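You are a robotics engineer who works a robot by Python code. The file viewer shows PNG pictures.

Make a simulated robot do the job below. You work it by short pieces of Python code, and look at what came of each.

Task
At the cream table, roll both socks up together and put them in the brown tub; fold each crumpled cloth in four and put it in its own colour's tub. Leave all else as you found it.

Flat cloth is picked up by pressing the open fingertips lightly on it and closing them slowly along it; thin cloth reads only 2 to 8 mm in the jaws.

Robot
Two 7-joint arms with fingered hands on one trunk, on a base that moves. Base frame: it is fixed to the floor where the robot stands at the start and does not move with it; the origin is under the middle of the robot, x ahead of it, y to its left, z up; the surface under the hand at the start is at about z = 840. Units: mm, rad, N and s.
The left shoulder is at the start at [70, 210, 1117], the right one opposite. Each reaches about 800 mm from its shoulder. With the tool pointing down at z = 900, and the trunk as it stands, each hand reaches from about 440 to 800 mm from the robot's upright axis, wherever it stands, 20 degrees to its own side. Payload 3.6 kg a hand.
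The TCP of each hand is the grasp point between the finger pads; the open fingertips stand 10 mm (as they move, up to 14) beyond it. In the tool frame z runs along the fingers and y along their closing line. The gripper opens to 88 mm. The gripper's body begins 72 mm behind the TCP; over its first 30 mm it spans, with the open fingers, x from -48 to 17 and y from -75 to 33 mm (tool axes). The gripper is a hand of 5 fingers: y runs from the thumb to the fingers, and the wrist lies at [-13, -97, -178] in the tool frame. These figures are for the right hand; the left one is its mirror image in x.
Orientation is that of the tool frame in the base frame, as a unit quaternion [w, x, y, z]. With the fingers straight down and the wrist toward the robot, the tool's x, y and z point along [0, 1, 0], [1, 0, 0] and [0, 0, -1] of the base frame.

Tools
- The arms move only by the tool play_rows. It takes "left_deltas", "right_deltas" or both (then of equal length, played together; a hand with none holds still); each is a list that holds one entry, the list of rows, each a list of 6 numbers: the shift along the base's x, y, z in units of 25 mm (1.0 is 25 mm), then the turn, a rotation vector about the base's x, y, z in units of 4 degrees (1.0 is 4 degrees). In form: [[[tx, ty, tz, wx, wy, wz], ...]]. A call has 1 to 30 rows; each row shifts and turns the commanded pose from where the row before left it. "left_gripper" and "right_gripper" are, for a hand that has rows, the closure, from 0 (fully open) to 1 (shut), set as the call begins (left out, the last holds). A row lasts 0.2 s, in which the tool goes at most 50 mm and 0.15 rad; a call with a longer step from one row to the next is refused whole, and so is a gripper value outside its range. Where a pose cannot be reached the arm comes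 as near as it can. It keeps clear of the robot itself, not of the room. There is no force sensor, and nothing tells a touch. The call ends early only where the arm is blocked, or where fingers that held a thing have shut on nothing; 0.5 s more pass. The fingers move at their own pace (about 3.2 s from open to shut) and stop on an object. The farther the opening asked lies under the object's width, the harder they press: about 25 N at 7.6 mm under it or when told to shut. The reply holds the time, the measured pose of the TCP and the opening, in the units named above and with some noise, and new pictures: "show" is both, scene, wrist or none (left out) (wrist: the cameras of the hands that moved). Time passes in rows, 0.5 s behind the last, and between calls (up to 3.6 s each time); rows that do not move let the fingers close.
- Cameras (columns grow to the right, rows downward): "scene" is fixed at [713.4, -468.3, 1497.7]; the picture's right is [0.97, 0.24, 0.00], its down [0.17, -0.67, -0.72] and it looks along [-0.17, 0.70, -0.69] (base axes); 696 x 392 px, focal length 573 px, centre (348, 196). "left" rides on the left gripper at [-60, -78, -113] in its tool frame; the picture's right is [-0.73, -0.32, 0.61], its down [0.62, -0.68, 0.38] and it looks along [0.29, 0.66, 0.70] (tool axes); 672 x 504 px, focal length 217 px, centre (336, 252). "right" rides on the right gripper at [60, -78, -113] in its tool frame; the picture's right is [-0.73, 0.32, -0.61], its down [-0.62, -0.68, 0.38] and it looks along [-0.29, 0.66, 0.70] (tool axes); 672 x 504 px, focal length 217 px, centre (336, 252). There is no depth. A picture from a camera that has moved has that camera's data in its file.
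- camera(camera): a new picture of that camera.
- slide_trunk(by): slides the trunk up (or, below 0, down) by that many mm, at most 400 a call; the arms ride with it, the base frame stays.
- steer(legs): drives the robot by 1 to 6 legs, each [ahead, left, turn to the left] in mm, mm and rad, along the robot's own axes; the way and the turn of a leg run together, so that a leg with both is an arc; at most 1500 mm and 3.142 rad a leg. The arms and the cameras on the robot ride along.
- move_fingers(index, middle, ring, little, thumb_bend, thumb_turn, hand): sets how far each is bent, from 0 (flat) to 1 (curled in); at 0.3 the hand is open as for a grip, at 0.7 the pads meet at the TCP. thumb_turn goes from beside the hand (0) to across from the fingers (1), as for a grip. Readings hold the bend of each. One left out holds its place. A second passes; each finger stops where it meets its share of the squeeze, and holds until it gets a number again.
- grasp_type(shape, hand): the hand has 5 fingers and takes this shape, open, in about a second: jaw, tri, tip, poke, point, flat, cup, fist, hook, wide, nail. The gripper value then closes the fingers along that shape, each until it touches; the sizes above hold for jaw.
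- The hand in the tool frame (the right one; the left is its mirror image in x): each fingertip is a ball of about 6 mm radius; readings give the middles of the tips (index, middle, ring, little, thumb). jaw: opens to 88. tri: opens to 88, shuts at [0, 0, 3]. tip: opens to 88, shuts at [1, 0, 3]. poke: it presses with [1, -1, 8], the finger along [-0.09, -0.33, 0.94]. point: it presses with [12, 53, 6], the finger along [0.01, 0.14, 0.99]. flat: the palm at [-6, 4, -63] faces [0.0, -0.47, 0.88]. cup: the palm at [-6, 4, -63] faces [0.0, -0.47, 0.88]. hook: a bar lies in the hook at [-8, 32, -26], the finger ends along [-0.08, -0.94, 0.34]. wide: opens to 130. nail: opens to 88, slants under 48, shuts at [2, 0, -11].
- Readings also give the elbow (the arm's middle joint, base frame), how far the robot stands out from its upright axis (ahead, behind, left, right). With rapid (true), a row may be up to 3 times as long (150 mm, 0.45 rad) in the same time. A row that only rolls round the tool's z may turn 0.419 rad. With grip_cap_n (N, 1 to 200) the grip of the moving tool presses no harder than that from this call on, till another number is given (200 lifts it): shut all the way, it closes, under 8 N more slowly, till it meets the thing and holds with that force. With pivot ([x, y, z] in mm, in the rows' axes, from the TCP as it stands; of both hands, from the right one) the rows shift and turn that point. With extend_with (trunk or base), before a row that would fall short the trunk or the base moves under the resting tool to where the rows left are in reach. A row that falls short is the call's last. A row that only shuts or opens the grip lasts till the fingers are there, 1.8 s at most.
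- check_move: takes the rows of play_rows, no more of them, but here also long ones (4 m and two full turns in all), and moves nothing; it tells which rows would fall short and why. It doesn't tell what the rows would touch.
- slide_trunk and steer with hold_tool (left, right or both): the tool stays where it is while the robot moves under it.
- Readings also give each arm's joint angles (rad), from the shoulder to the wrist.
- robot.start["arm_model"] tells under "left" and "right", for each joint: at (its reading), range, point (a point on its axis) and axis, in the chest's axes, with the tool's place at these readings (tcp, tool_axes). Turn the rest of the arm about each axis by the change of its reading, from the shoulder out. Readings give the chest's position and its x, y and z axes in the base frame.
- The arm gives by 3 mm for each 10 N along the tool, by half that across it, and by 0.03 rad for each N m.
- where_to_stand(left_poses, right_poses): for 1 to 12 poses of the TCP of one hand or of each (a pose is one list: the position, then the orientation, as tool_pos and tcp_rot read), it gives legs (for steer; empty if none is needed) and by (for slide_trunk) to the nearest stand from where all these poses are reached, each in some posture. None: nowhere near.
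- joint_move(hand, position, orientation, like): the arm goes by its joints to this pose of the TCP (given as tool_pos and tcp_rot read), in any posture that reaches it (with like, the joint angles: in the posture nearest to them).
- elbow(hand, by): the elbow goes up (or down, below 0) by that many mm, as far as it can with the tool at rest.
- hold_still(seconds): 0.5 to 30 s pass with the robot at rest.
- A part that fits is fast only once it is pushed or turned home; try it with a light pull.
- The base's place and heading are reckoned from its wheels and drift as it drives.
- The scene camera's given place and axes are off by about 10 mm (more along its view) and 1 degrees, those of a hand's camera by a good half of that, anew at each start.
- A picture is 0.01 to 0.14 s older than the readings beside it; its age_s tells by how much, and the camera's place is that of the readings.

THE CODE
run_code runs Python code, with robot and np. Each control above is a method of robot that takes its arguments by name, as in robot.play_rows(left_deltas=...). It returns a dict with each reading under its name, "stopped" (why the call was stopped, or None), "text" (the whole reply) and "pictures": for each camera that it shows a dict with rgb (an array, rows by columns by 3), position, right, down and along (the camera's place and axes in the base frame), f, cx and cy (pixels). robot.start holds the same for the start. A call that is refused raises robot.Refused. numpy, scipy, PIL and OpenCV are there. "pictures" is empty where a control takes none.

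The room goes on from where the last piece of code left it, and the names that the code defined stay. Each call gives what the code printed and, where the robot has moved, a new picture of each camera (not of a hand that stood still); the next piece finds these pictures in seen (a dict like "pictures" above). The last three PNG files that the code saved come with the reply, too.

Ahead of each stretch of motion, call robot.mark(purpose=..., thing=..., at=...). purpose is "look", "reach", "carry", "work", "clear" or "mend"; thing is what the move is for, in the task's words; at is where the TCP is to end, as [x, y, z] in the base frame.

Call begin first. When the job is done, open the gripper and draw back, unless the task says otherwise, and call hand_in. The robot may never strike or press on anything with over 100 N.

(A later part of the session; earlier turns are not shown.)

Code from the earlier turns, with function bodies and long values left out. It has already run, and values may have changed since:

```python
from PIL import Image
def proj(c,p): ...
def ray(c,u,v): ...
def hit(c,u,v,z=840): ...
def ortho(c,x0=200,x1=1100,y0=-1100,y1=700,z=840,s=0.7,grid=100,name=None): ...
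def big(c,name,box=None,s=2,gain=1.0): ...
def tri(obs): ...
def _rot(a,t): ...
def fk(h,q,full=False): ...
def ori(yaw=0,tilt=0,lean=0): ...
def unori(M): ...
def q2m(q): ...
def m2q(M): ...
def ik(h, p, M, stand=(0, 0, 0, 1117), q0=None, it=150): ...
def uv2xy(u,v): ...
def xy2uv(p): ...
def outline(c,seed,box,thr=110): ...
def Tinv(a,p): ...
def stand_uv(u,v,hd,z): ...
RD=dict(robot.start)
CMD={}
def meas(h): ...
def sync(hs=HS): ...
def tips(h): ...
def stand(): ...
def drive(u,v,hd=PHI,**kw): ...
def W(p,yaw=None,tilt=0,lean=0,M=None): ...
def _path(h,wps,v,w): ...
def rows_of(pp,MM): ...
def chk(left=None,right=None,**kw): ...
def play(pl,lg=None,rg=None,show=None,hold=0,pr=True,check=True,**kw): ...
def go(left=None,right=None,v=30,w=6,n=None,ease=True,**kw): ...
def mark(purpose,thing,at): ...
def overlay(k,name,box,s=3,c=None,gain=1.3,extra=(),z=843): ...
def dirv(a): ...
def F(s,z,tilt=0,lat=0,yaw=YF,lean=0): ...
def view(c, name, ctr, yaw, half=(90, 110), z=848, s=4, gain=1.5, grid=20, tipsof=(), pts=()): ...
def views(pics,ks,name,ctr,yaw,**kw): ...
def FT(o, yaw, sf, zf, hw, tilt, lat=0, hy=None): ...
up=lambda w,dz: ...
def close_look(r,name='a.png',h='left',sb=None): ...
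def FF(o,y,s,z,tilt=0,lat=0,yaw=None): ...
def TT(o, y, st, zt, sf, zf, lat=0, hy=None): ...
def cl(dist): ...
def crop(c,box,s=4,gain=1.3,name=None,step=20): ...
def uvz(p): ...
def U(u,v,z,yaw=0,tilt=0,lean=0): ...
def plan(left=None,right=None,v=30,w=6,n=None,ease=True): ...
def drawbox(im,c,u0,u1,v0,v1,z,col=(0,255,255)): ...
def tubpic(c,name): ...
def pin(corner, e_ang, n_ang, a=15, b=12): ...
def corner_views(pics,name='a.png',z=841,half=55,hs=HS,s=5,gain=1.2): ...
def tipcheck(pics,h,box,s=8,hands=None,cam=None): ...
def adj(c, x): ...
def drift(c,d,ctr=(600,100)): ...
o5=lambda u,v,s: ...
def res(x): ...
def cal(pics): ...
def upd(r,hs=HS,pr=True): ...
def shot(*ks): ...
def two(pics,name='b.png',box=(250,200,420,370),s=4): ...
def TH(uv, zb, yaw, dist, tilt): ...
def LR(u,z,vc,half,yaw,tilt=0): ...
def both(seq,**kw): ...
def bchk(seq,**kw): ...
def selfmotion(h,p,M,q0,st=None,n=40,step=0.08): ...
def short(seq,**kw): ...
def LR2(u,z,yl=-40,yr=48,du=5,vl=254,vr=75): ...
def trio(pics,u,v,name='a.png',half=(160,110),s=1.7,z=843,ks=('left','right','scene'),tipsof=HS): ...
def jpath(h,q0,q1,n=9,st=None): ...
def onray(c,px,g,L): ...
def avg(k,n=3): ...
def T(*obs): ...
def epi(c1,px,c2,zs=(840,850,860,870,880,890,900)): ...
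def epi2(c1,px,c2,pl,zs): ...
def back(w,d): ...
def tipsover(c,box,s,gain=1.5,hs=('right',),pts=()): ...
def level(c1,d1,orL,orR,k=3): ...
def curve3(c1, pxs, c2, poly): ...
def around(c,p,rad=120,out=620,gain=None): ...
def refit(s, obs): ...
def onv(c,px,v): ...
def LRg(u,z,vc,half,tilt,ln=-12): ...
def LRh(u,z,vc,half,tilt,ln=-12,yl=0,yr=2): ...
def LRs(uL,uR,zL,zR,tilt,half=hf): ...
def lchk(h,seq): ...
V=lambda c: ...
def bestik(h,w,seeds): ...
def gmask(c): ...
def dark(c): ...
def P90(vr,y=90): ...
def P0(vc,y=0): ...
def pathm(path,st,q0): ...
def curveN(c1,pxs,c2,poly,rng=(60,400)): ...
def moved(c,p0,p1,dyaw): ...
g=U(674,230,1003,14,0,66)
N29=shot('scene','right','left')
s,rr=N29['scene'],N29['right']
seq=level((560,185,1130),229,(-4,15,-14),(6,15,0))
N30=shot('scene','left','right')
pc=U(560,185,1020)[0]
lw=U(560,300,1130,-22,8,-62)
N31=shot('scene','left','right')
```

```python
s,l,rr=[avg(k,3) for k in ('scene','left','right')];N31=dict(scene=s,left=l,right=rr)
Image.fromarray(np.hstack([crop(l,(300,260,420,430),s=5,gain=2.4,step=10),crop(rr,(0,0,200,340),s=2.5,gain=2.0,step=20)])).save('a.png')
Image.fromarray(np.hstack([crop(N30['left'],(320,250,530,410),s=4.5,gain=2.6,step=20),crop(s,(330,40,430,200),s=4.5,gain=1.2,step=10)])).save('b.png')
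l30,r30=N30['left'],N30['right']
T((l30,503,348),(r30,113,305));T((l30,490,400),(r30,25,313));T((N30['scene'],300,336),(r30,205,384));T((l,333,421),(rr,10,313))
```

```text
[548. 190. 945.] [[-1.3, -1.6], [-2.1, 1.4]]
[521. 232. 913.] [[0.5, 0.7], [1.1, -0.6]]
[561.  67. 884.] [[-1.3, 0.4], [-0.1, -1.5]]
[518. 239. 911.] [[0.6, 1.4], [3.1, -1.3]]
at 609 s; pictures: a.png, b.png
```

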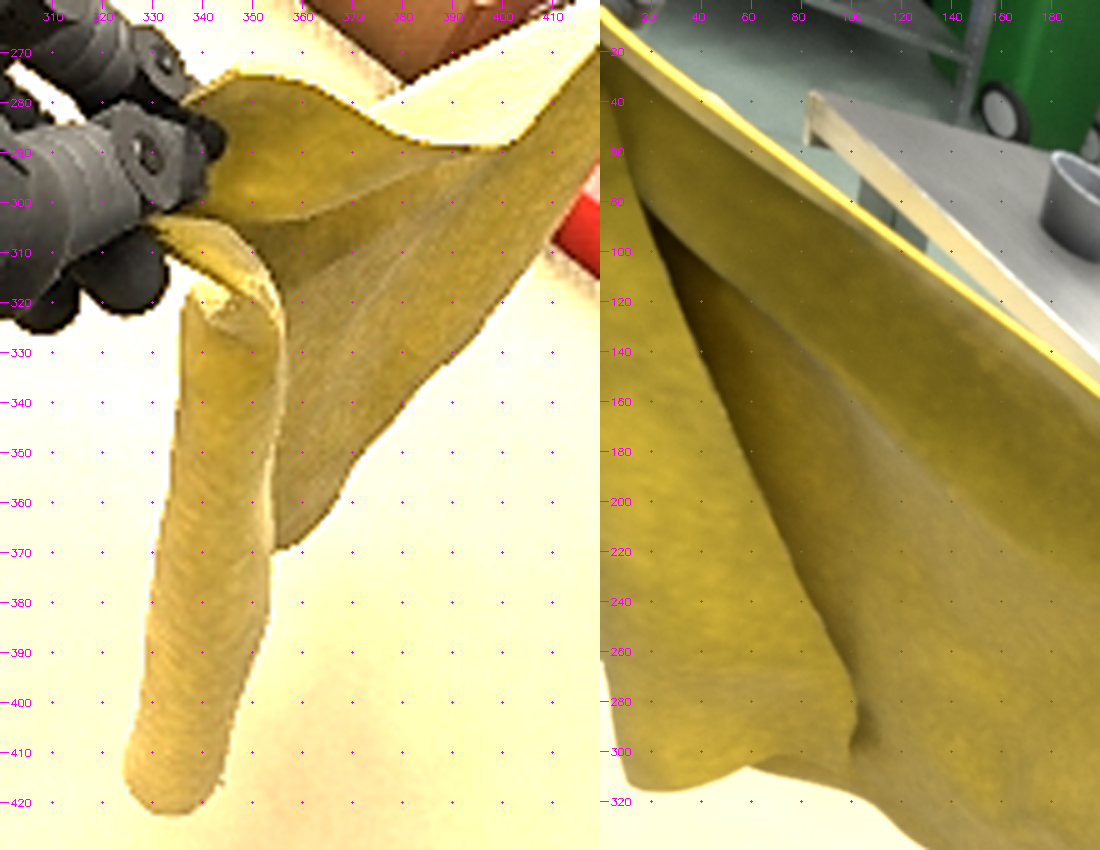

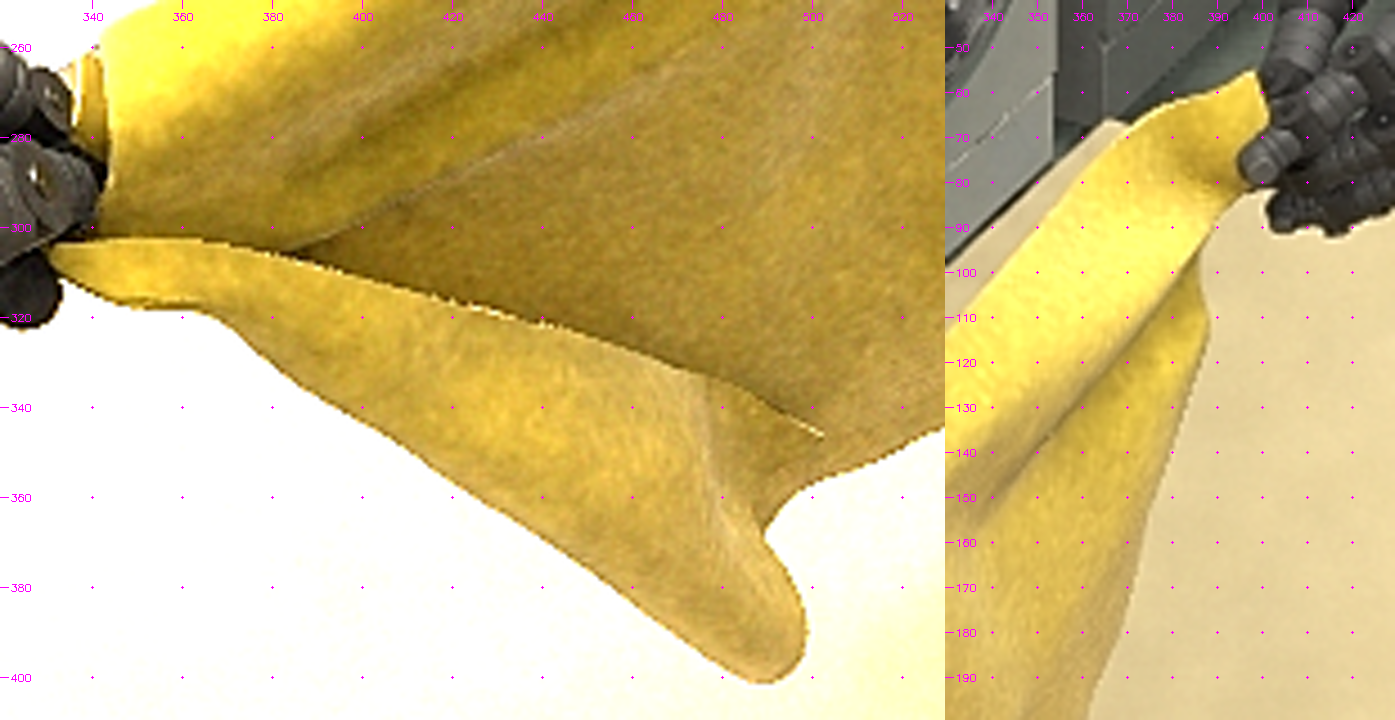

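```python
lw=U(570,290,1105,-92,10,-25);rw=U(570,108,1238,6,15,15)
mid=(U(565,298,1118,-57,9,-43),U(565,82,1186,6,15,8))
print(short([mid,(lw,rw)],v=22,w=6))
```

```text
(14, ['left hand would fall short: row 12, 13 (row 12: joint 5, 6 at its end (1 is at the shoulder); short by 2.0 mm and 0.087 rad; the l'])
at 609 s; pictures: scene
```

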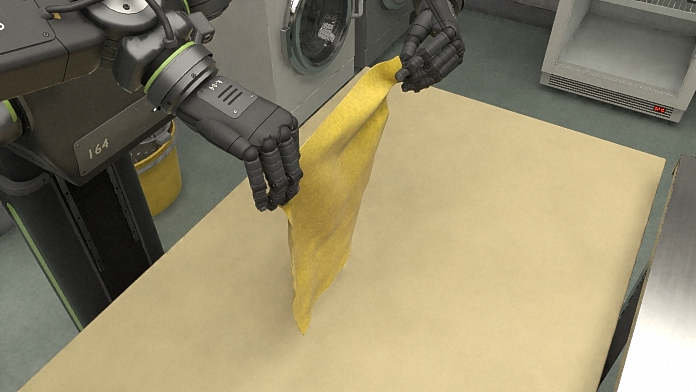

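```python
lw=U(570,290,1105,-92,10,0)
mid=(U(565,298,1118,-55,9,-30),U(565,82,1186,6,15,8))
n_,t_=short([mid,(lw,rw)],v=22,w=6);print(n_,t_)
if t_==['every row is in reach']:
    r=both([mid,(lw,rw)],v=22,w=6,hold=5)
    N32=shot('scene','left','right')
    pc=U(560,200,1050)[0]
    Image.fromarray(np.hstack([around(N32[k],pc,190,560,gain=gn) for k,gn in (('scene',1.15),('left',2.0),('right',1.5))])).save('a.png')
    print(RD['left_fingertips'])
```

```text
16 ['every row is in reach']
t=613.1 left p=[ 629.5  115.8 1105.9] err=[0.3 1.3 0.9] ori=[-108.6   10.4   -0. ] w=0.0 tipz=[1096.8 1098.1 1098.3 1109.9 1101.2]
t=613.1 right p=[ 577.9  -57.4 1237.8] err=[ 0.9  2.4 -0.2] ori=[-10.7  14.8  14.8] w=0.0 tipz=[1230.5 1225.2 1225.1 1232.5 1227.1]
[[-7.2, 9.3, 4.9], [8.5, -6.8, 0.6], [23.6, -2.4, 1.2], [36.3, 0.1, -10.2], [-2.9, 4.8, -0.4]]
at 613 s; pictures: scene, right, left, a.png
```

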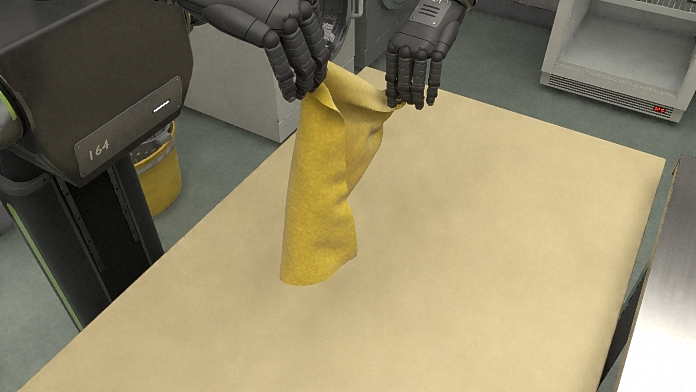

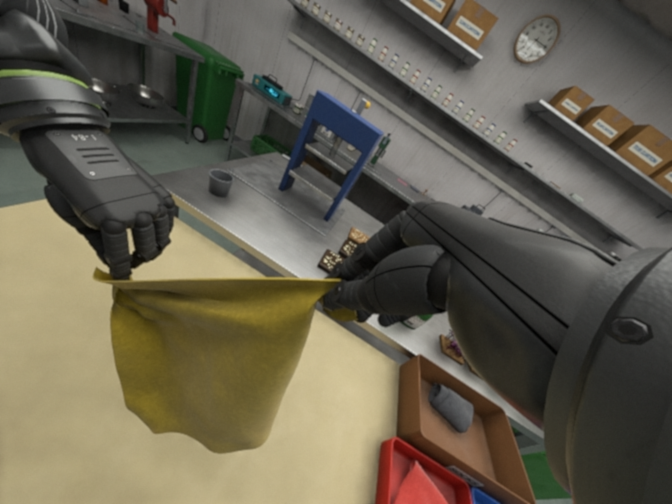

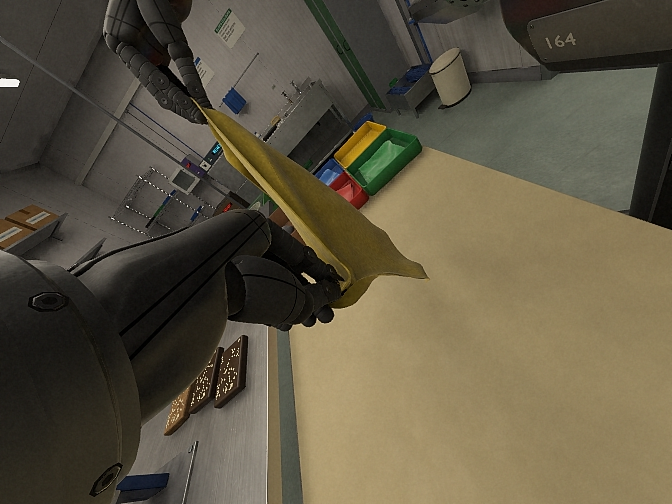

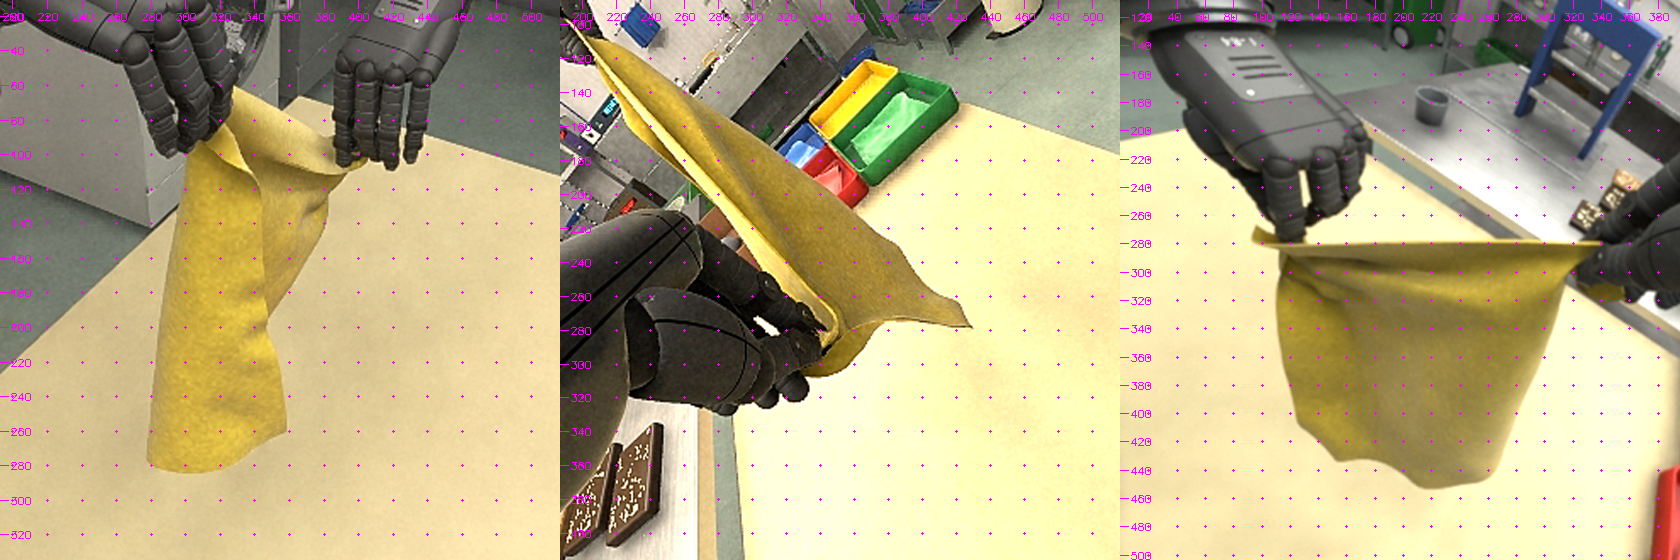

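```python
seq=[(U(565,296,1116,-78,11,-4),U(565,80,1182,2,15,6)),(U(560,299,1128,-60,12,-8),U(560,71,1130,-2,15,0))]
n_,t_=short(seq,v=18,w=5);print(n_,t_)
if t_==['every row is in reach']:
    r=both(seq,v=18,w=5,hold=6)
    N33=shot('scene','left','right')
    pc=U(560,185,1010)[0]
    Image.fromarray(np.hstack([around(N33[k],pc,180,560,gain=gn) for k,gn in (('scene',1.15),('left',2.0),('right',1.5))])).save('a.png')
    print(RD['left_fingertips'])
```

```text
9 ['every row is in reach']
t=617.5 left p=[ 622.6  127.9 1127.6] err=[ 0.4  1.9 -0.4] ori=[-76.7  12.2  -8.3] w=0.0 tipz=[1119.8 1118.4 1116.6 1126.4 1123. ]
t=617.5 right p=[ 557.9  -90.4 1130.3] err=[1.  2.  0.3] ori=[-18.4  15.2  -0.2] w=0.0 tipz=[1121.3 1119.1 1123.6 1134.3 1120.5]
[[-7.2, 9.3, 4.9], [8.5, -6.8, 0.6], [23.6, -2.4, 1.2], [36.3, 0.1, -10.2], [-1.8, 4.6, -0.2]]
at 618 s; pictures: scene, right, left, a.png
```

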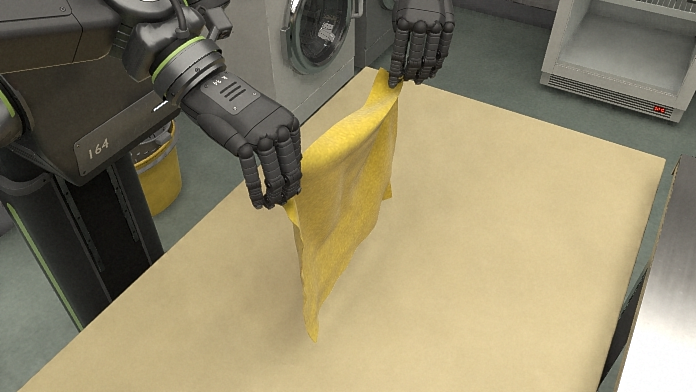

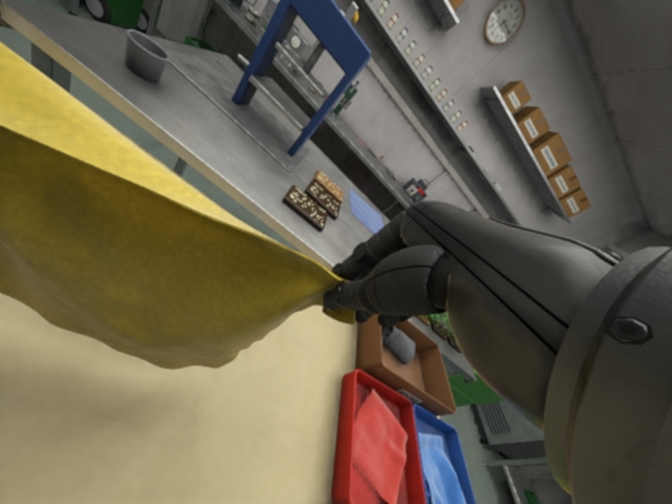

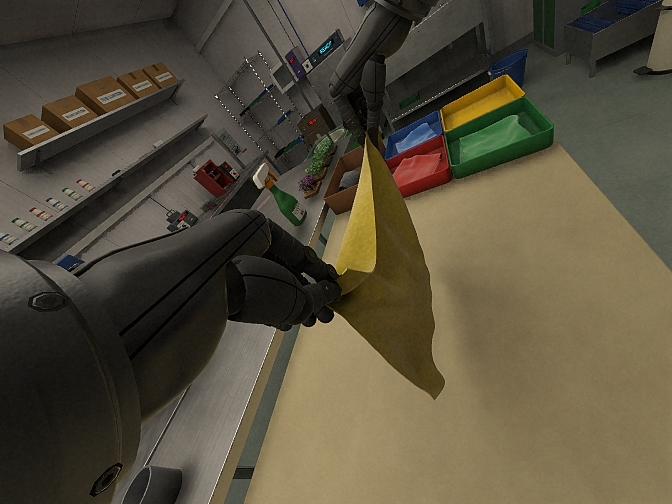

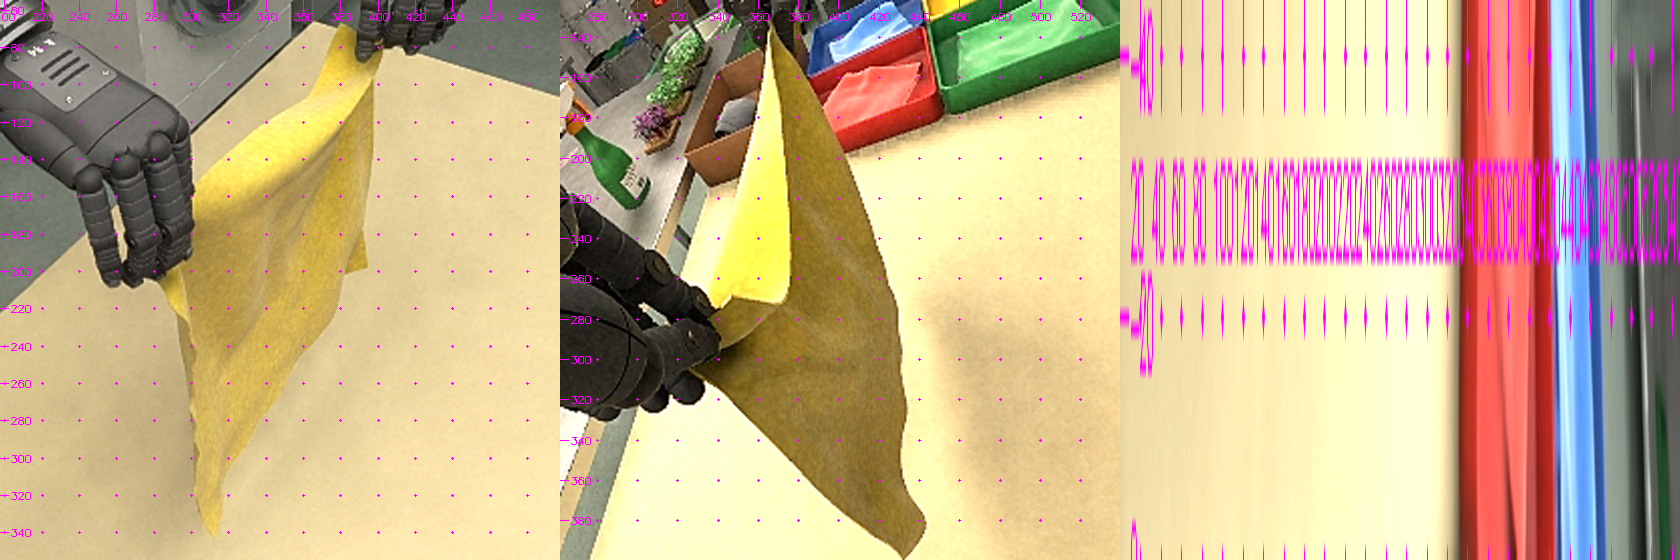

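```python
s,l,rr=[avg(k,3) for k in ('scene','left','right')];N33=dict(scene=s,left=l,right=rr)
Image.fromarray(np.hstack([crop(s,(275,180,385,350),s=5,gain=1.15,step=10),crop(s,(330,50,440,220),s=5,gain=1.15,step=10)])).save('a.png')
Image.fromarray(np.hstack([crop(l,(310,190,470,410),s=3.6,gain=2.2,step=20),crop(rr,(100,200,370,420),s=3.6,gain=1.6,step=20)])).save('b.png')
```

```text
at 618 s; pictures: a.png, b.png
```

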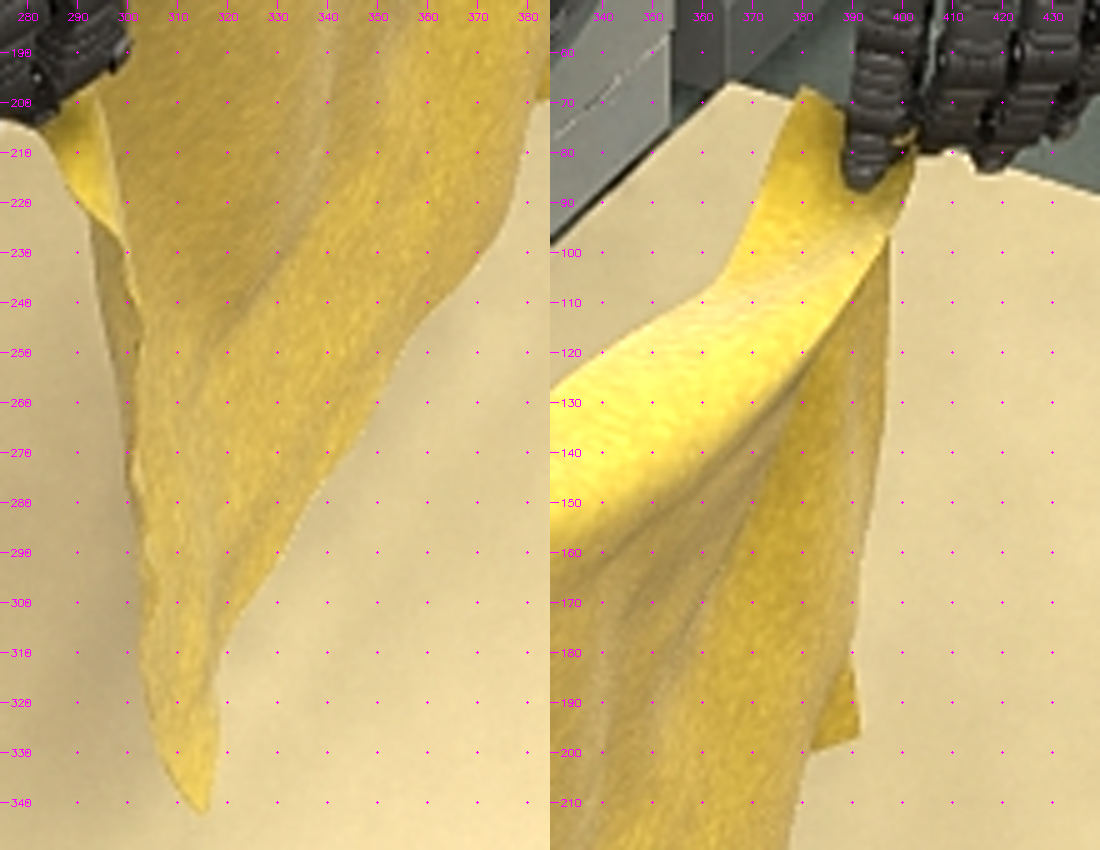

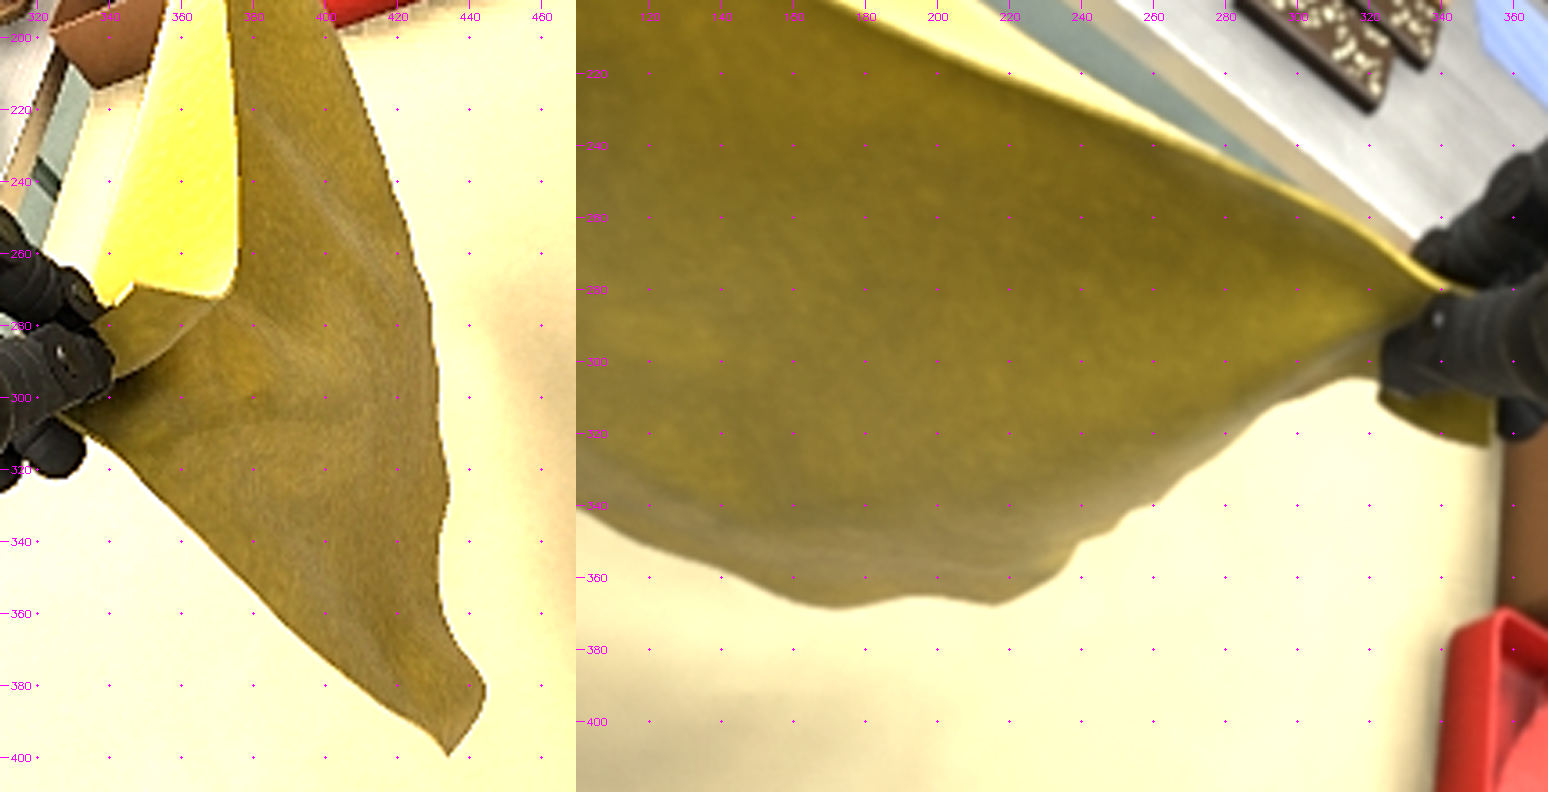

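```python
kL=T((s,391.5,197),(l,434,399));
for px in [(216,367),(234,358),(240,350),(252,341)]: T((s,315,342),(rr,*px))
print('K0');T((s,380,67),(l,347,268));T((s,364,105),(l,373,271))
print('right edge',curveN(rr,[(260,338),(280,322),(300,308),(318,305)],s,[(283,203),(292,222),(299,228),(302,245),(301,270),(303,315),(307,333),(315,342)],rng=(80,450)))
print('hem',curveN(l,[(444,382),(432,355),(434,325),(428,270),(420,245),(404,202)],s,[(391,197),(382,200),(376,220),(370,232),(355,250),(345,268),(330,290),(319,308),(318,330),(315,342)],rng=(80,650)))
```

```text
[553. 320. 909.] [[0.1, -0.0], [0.1, -0.0]]
[582.  67. 888.] [[-1.5, 0.4], [-0.3, -1.5]]
[591.  57. 910.] [[-0.7, 0.2], [-0.2, -0.7]]
[597.  55. 920.] [[2.0, -0.7], [0.5, 1.9]]
[605.  49. 936.] [[4.2, -1.4], [1.0, 3.7]]
K0
[ 541.  288. 1140.] [[0.6, -0.1], [0.9, -0.5]]
[ 541.  262. 1102.] [[4.4, -0.4], [5.5, -3.3]]
right edge [([570.0, 72.0, 1020.0], 0.1), ([560.0, 80.0, 1072.0], 0.1), ([574.0, 72.0, 1082.0], 2.1), ([581.0, 61.0, 1090.0], 0.0)]
hem [([544.0, 297.0, 893.0], 0.1), ([554.0, 268.0, 904.0], 0.0), ([553.0, 222.0, 894.0], 0.2), ([565.0, 102.0, 870.0], 0.0), ([563.0, 85.0, 926.0], 12.2), ([568.0, 40.0, 996.0], 36.0)]
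at 618 s; pictures: none, as the robot has not moved
```

```python
def YL(u,z,vc=185,half=115,dl=0,dz=-7,yl=-52,yr=-12,tl=12): return U(u+dl,vc+half,z+dz,yl,tl,-8),U(u,vc-half,z,yr,tl,0)
s1=[YL(560,1096),YL(612,1070),YL(662,1050)]
s2=[YL(735,1000,dl=-3,dz=-5),YL(800,945,dl=-6,dz=-3)]
s3=[YL(752,936,dz=-2),YL(702,920,dz=-2,dl=4),YL(665,900,dz=0,dl=7),YL(642,862,dz=0,dl=8)]
lchk('left',[x[0] for x in s1+s2+s3]);lchk('right',[x[1] for x in s1+s2+s3])
```

```text
['every row is in reach']
['every row is in reach']
at 618 s; pictures: scene
```

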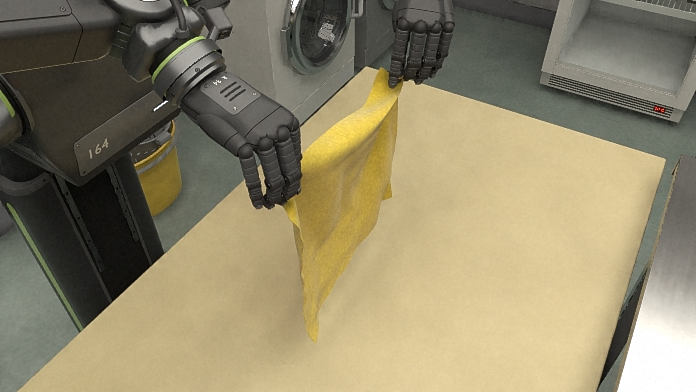

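```python
mark('work','yellow cloth',s2[-1][1][0])
r=both(s1,v=18,hold=1)
N34=shot('scene','left','right')
Image.fromarray(np.hstack([crop(N34['scene'],(300,100,520,392),s=2.6,gain=1.15),crop(N34['left'],(300,130,560,504),s=759/374,gain=2.0,step=1000)[:759]])).save('a.png')
print(RD['left_fingertips'])
```

```text
t=620.3 left p=[ 720.8   99.9 1042.7] err=[ 0.6  2.2 -0.3] ori=[-68.7  12.2  -8.4] w=0.0 tipz=[1035.  1033.5 1031.7 1041.4 1038.1]
t=620.3 right p=[ 655.3 -120.8 1049.6] err=[ 1.   1.8 -0.4] ori=[-28.6  11.9   0. ] w=0.0 tipz=[1040.3 1038.4 1042.8 1053.5 1039.9]
[[-7.2, 9.3, 4.9], [8.5, -6.8, 0.6], [23.6, -2.4, 1.2], [36.3, 0.1, -10.2], [-1.8, 4.6, -0.2]]
at 621 s; pictures: scene, right, left, a.png
```

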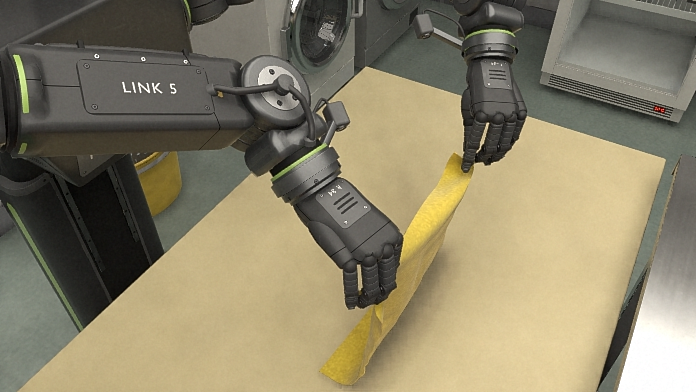

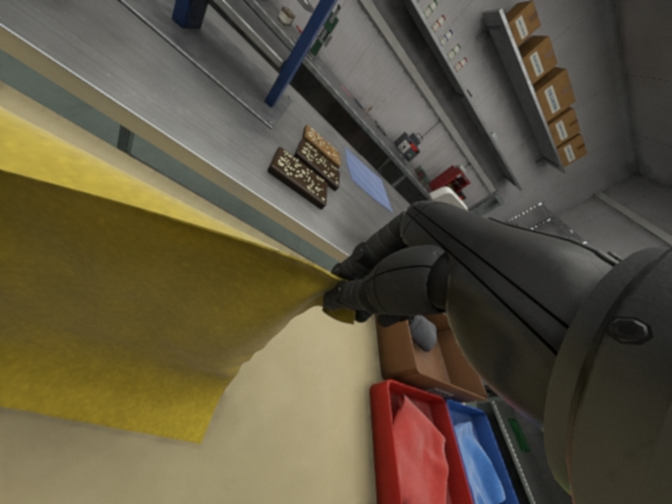

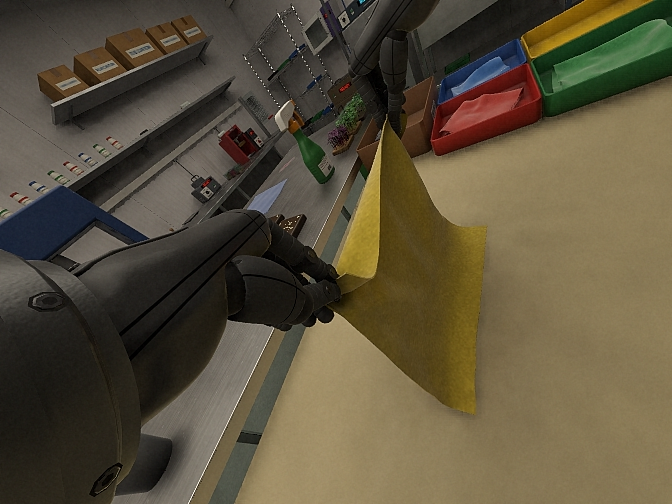

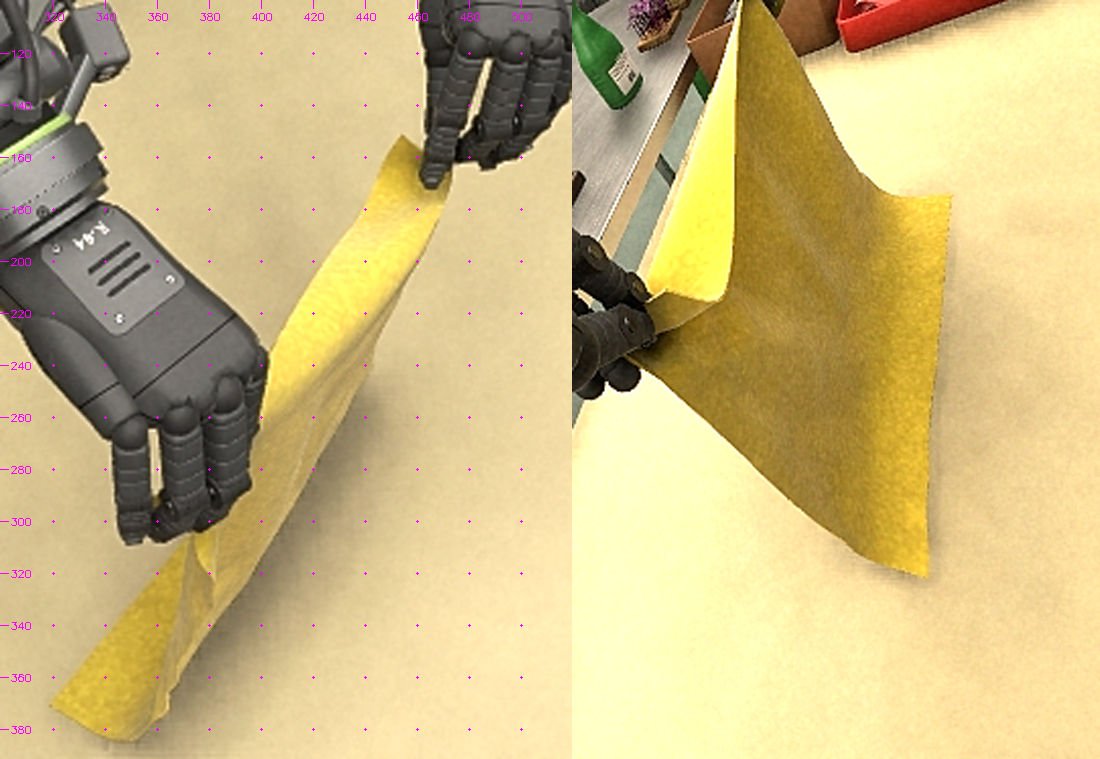

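```python
r=both(s2,v=22,hold=1)
N35=shot('scene','left','right');s,l,rr=N35['scene'],N35['left'],N35['right']
trio(N35,680,185,half=(170,130),s=1.6,z=843)
print(RD['left_fingertips'])
```

```text
t=624.3 left p=[847.   61.8 941.4] err=[ 0.3  1.9 -0.6] ori=[-68.5  12.2  -8.1] w=0.0 tipz=[933.6 932.2 930.5 940.3 936.8]
t=624.3 right p=[ 787.5 -160.1  944.9] err=[ 1.   2.1 -0.1] ori=[-28.6  11.9  -0.1] w=0.0 tipz=[935.6 933.7 938.2 948.9 935.2]
[[-7.2, 9.3, 4.9], [8.5, -6.8, 0.6], [23.6, -2.4, 1.2], [36.3, 0.1, -10.2], [-1.8, 4.6, -0.2]]
at 624 s; pictures: scene, right, left, a.png
```

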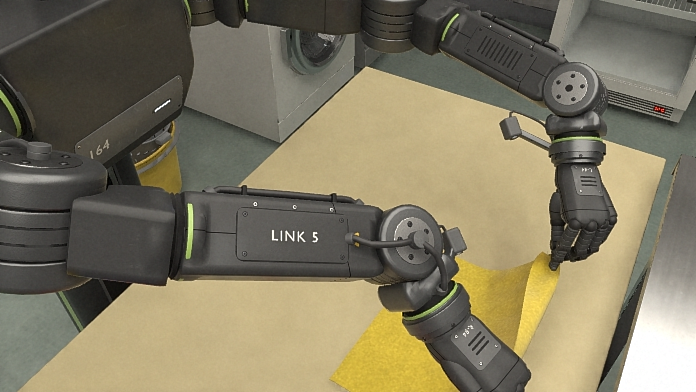

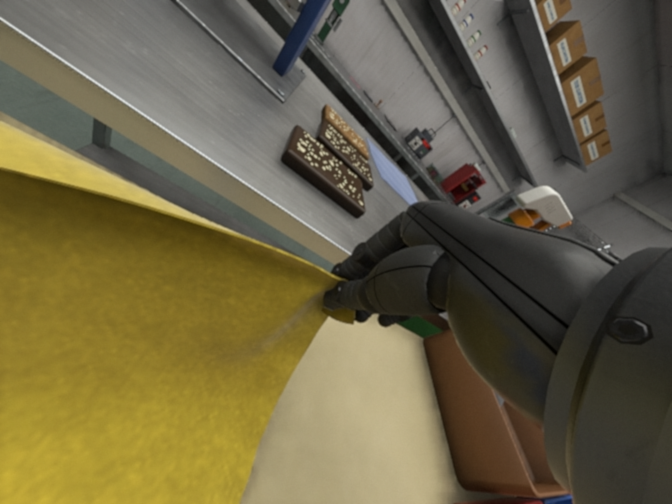

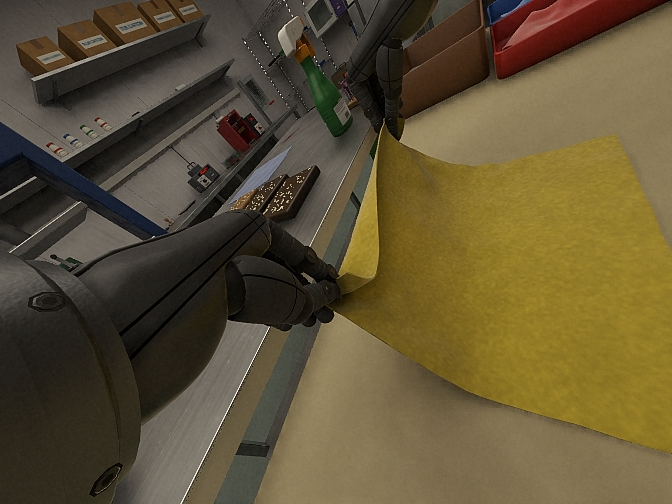

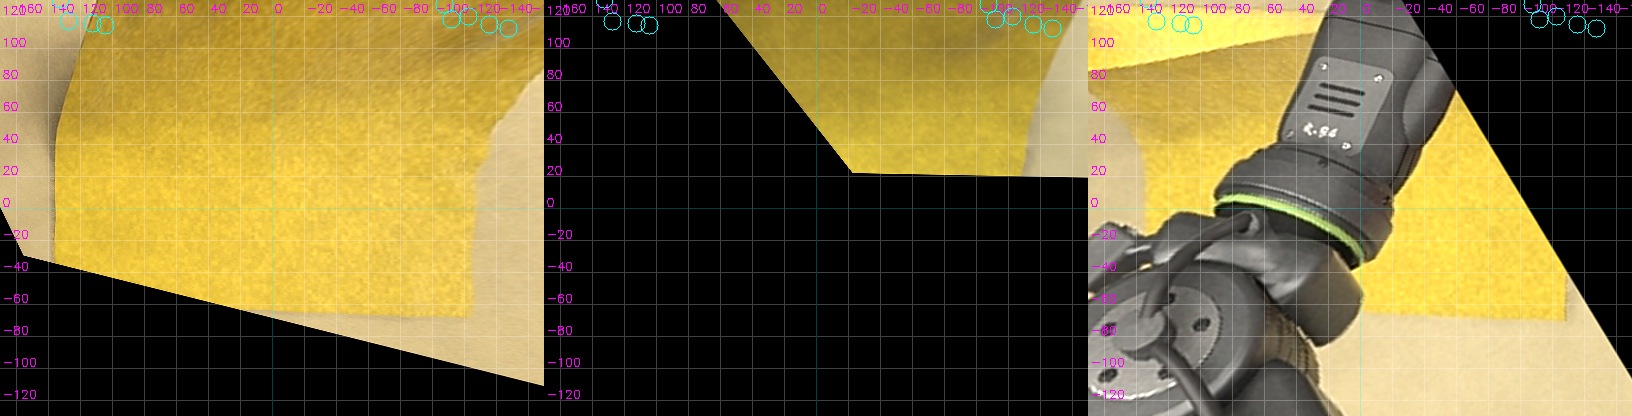

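```python
def Y2(u,z,vl,vr,dl): return U(u+dl,vl,z,-52,12,-8),U(u,vr,z,-4,12,0)
s3=[Y2(752,936,308,75,0),Y2(702,922,316,80,5),Y2(660,903,321,83,9),Y2(643,882,322,83,10),Y2(640,863,322,83,10)]
print(short(s3,v=18))
r=both(s3,v=18,hold=1)
N36=shot('scene','left','right');s,l,rr=N36['scene'],N36['left'],N36['right']
trio(N36,680,190,half=(170,110),s=1.6,z=845)
Image.fromarray(np.hstack([crop(l,(280,120,520,400),s=3,gain=2.0,step=1000),crop(rr,(100,120,400,400),s=3,gain=1.5,step=1000)])).save('b.png')
```

```text
(13, ['every row is in reach'])
t=627.9 left p=[714.4 124.2 862.9] err=[-0.6  1.9 -0.1] ori=[-68.5  12.2  -8.1] w=0.0 tipz=[855.1 853.3 852.  861.8 858.3]
t=627.9 right p=[ 637.6 -101.6  862.6] err=[ 0.7  2.3 -0.4] ori=[-20.7  11.9  -0.3] w=0.0 tipz=[853.3 851.5 856.  866.7 852.9]
at 628 s; pictures: scene, right, left, a.png, b.png
```

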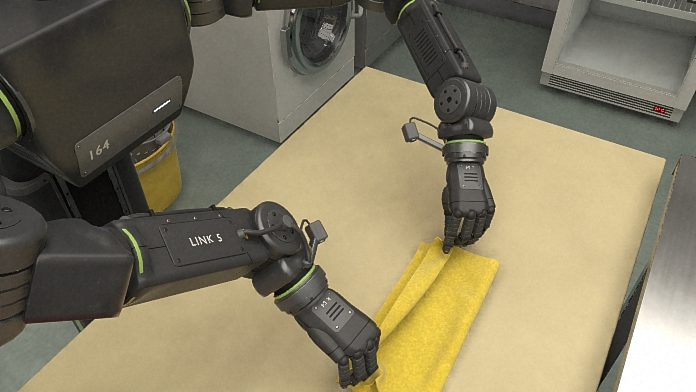

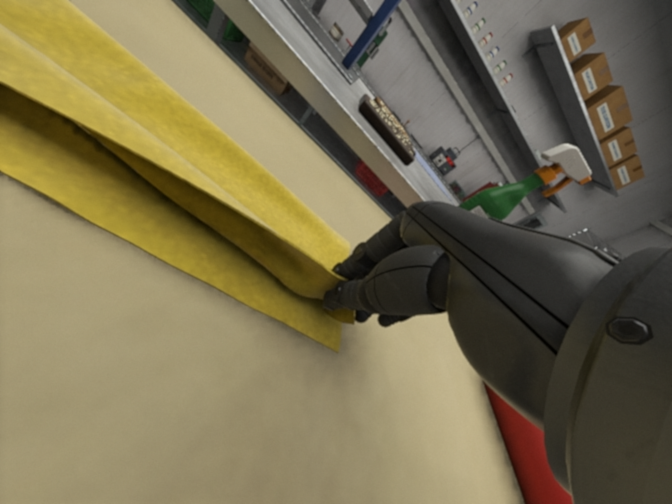

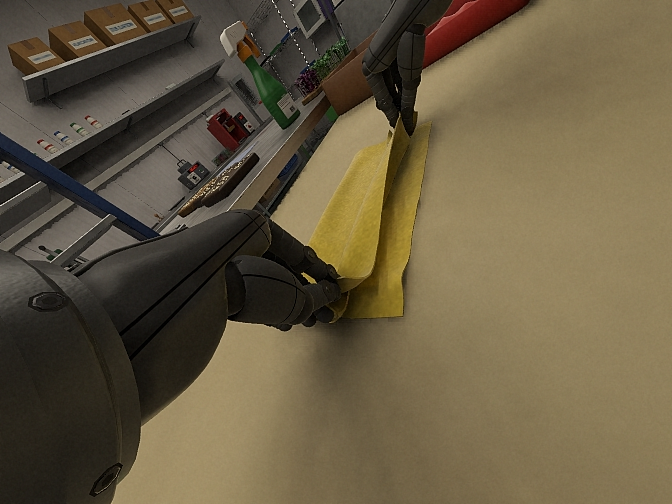

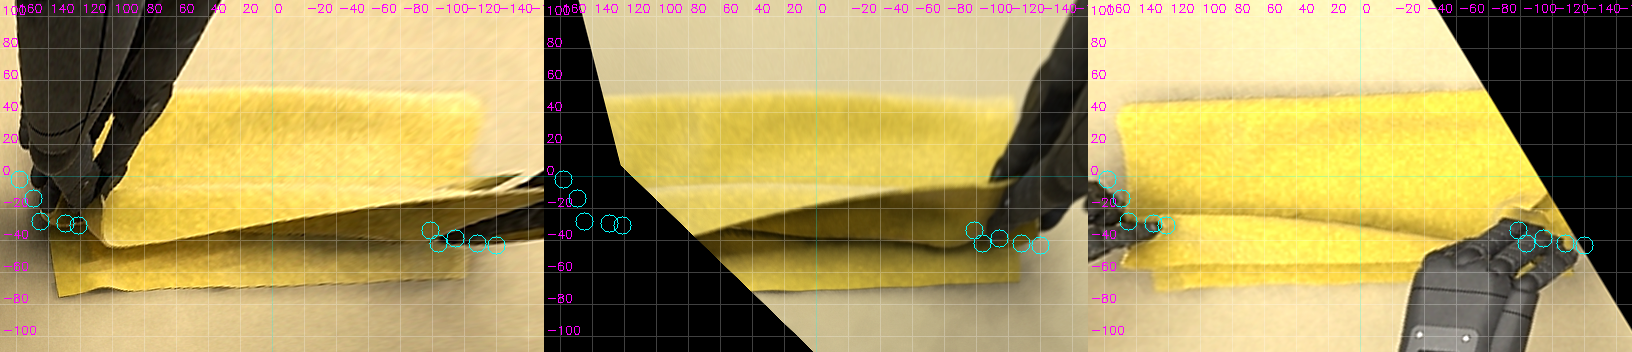

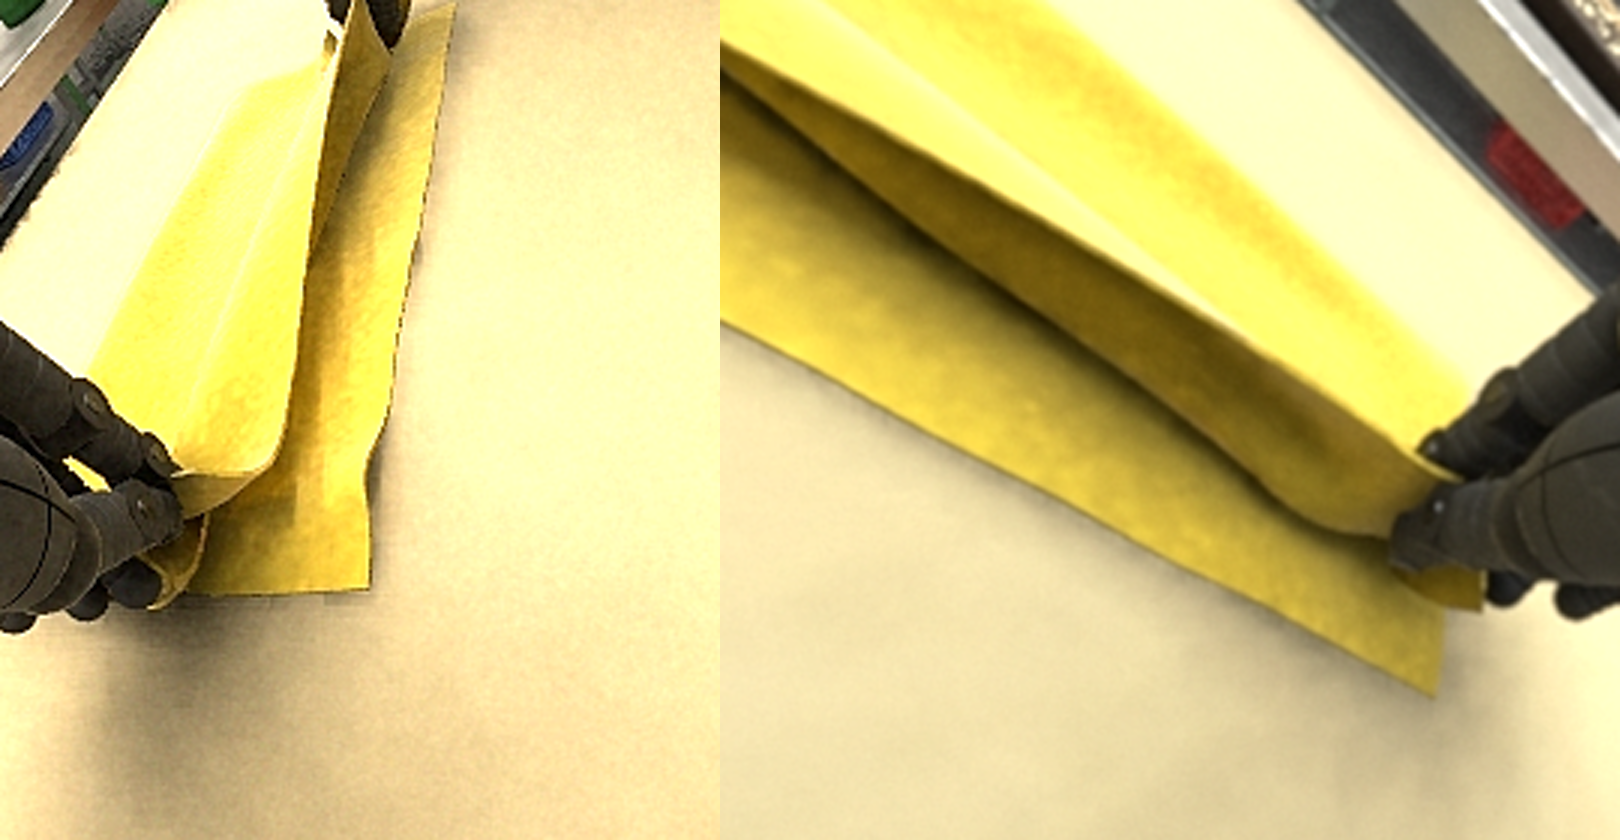

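```python
w=(U(629,323,862,-46,16,-8),U(626,83,862,-2,20,0))
r=both([w],n=3,hold=1)
N37=shot('scene','left','right');s,l,rr=N37['scene'],N37['left'],N37['right']
trio(N37,680,190,half=(170,110),s=1.6,z=845)
Image.fromarray(np.hstack([crop(l,(280,120,520,400),s=3,gain=2.0,step=1000),crop(rr,(100,120,400,400),s=3,gain=1.5,step=1000)])).save('b.png')
```

```text
t=630.0 left p=[695.  130.9 861.9] err=[-0.2  1.7 -0.1] ori=[-62.4  16.2  -8.2] w=0.0 tipz=[854.8 851.8 850.9 860.7 857.9]
t=630.0 right p=[624.3 -98.  862. ] err=[0.8 1.8 0. ] ori=[-18.5  20.   -0. ] w=0.0 tipz=[853.5 851.1 855.2 865.7 852. ]
at 630 s; pictures: scene, right, left, a.png, b.png
```

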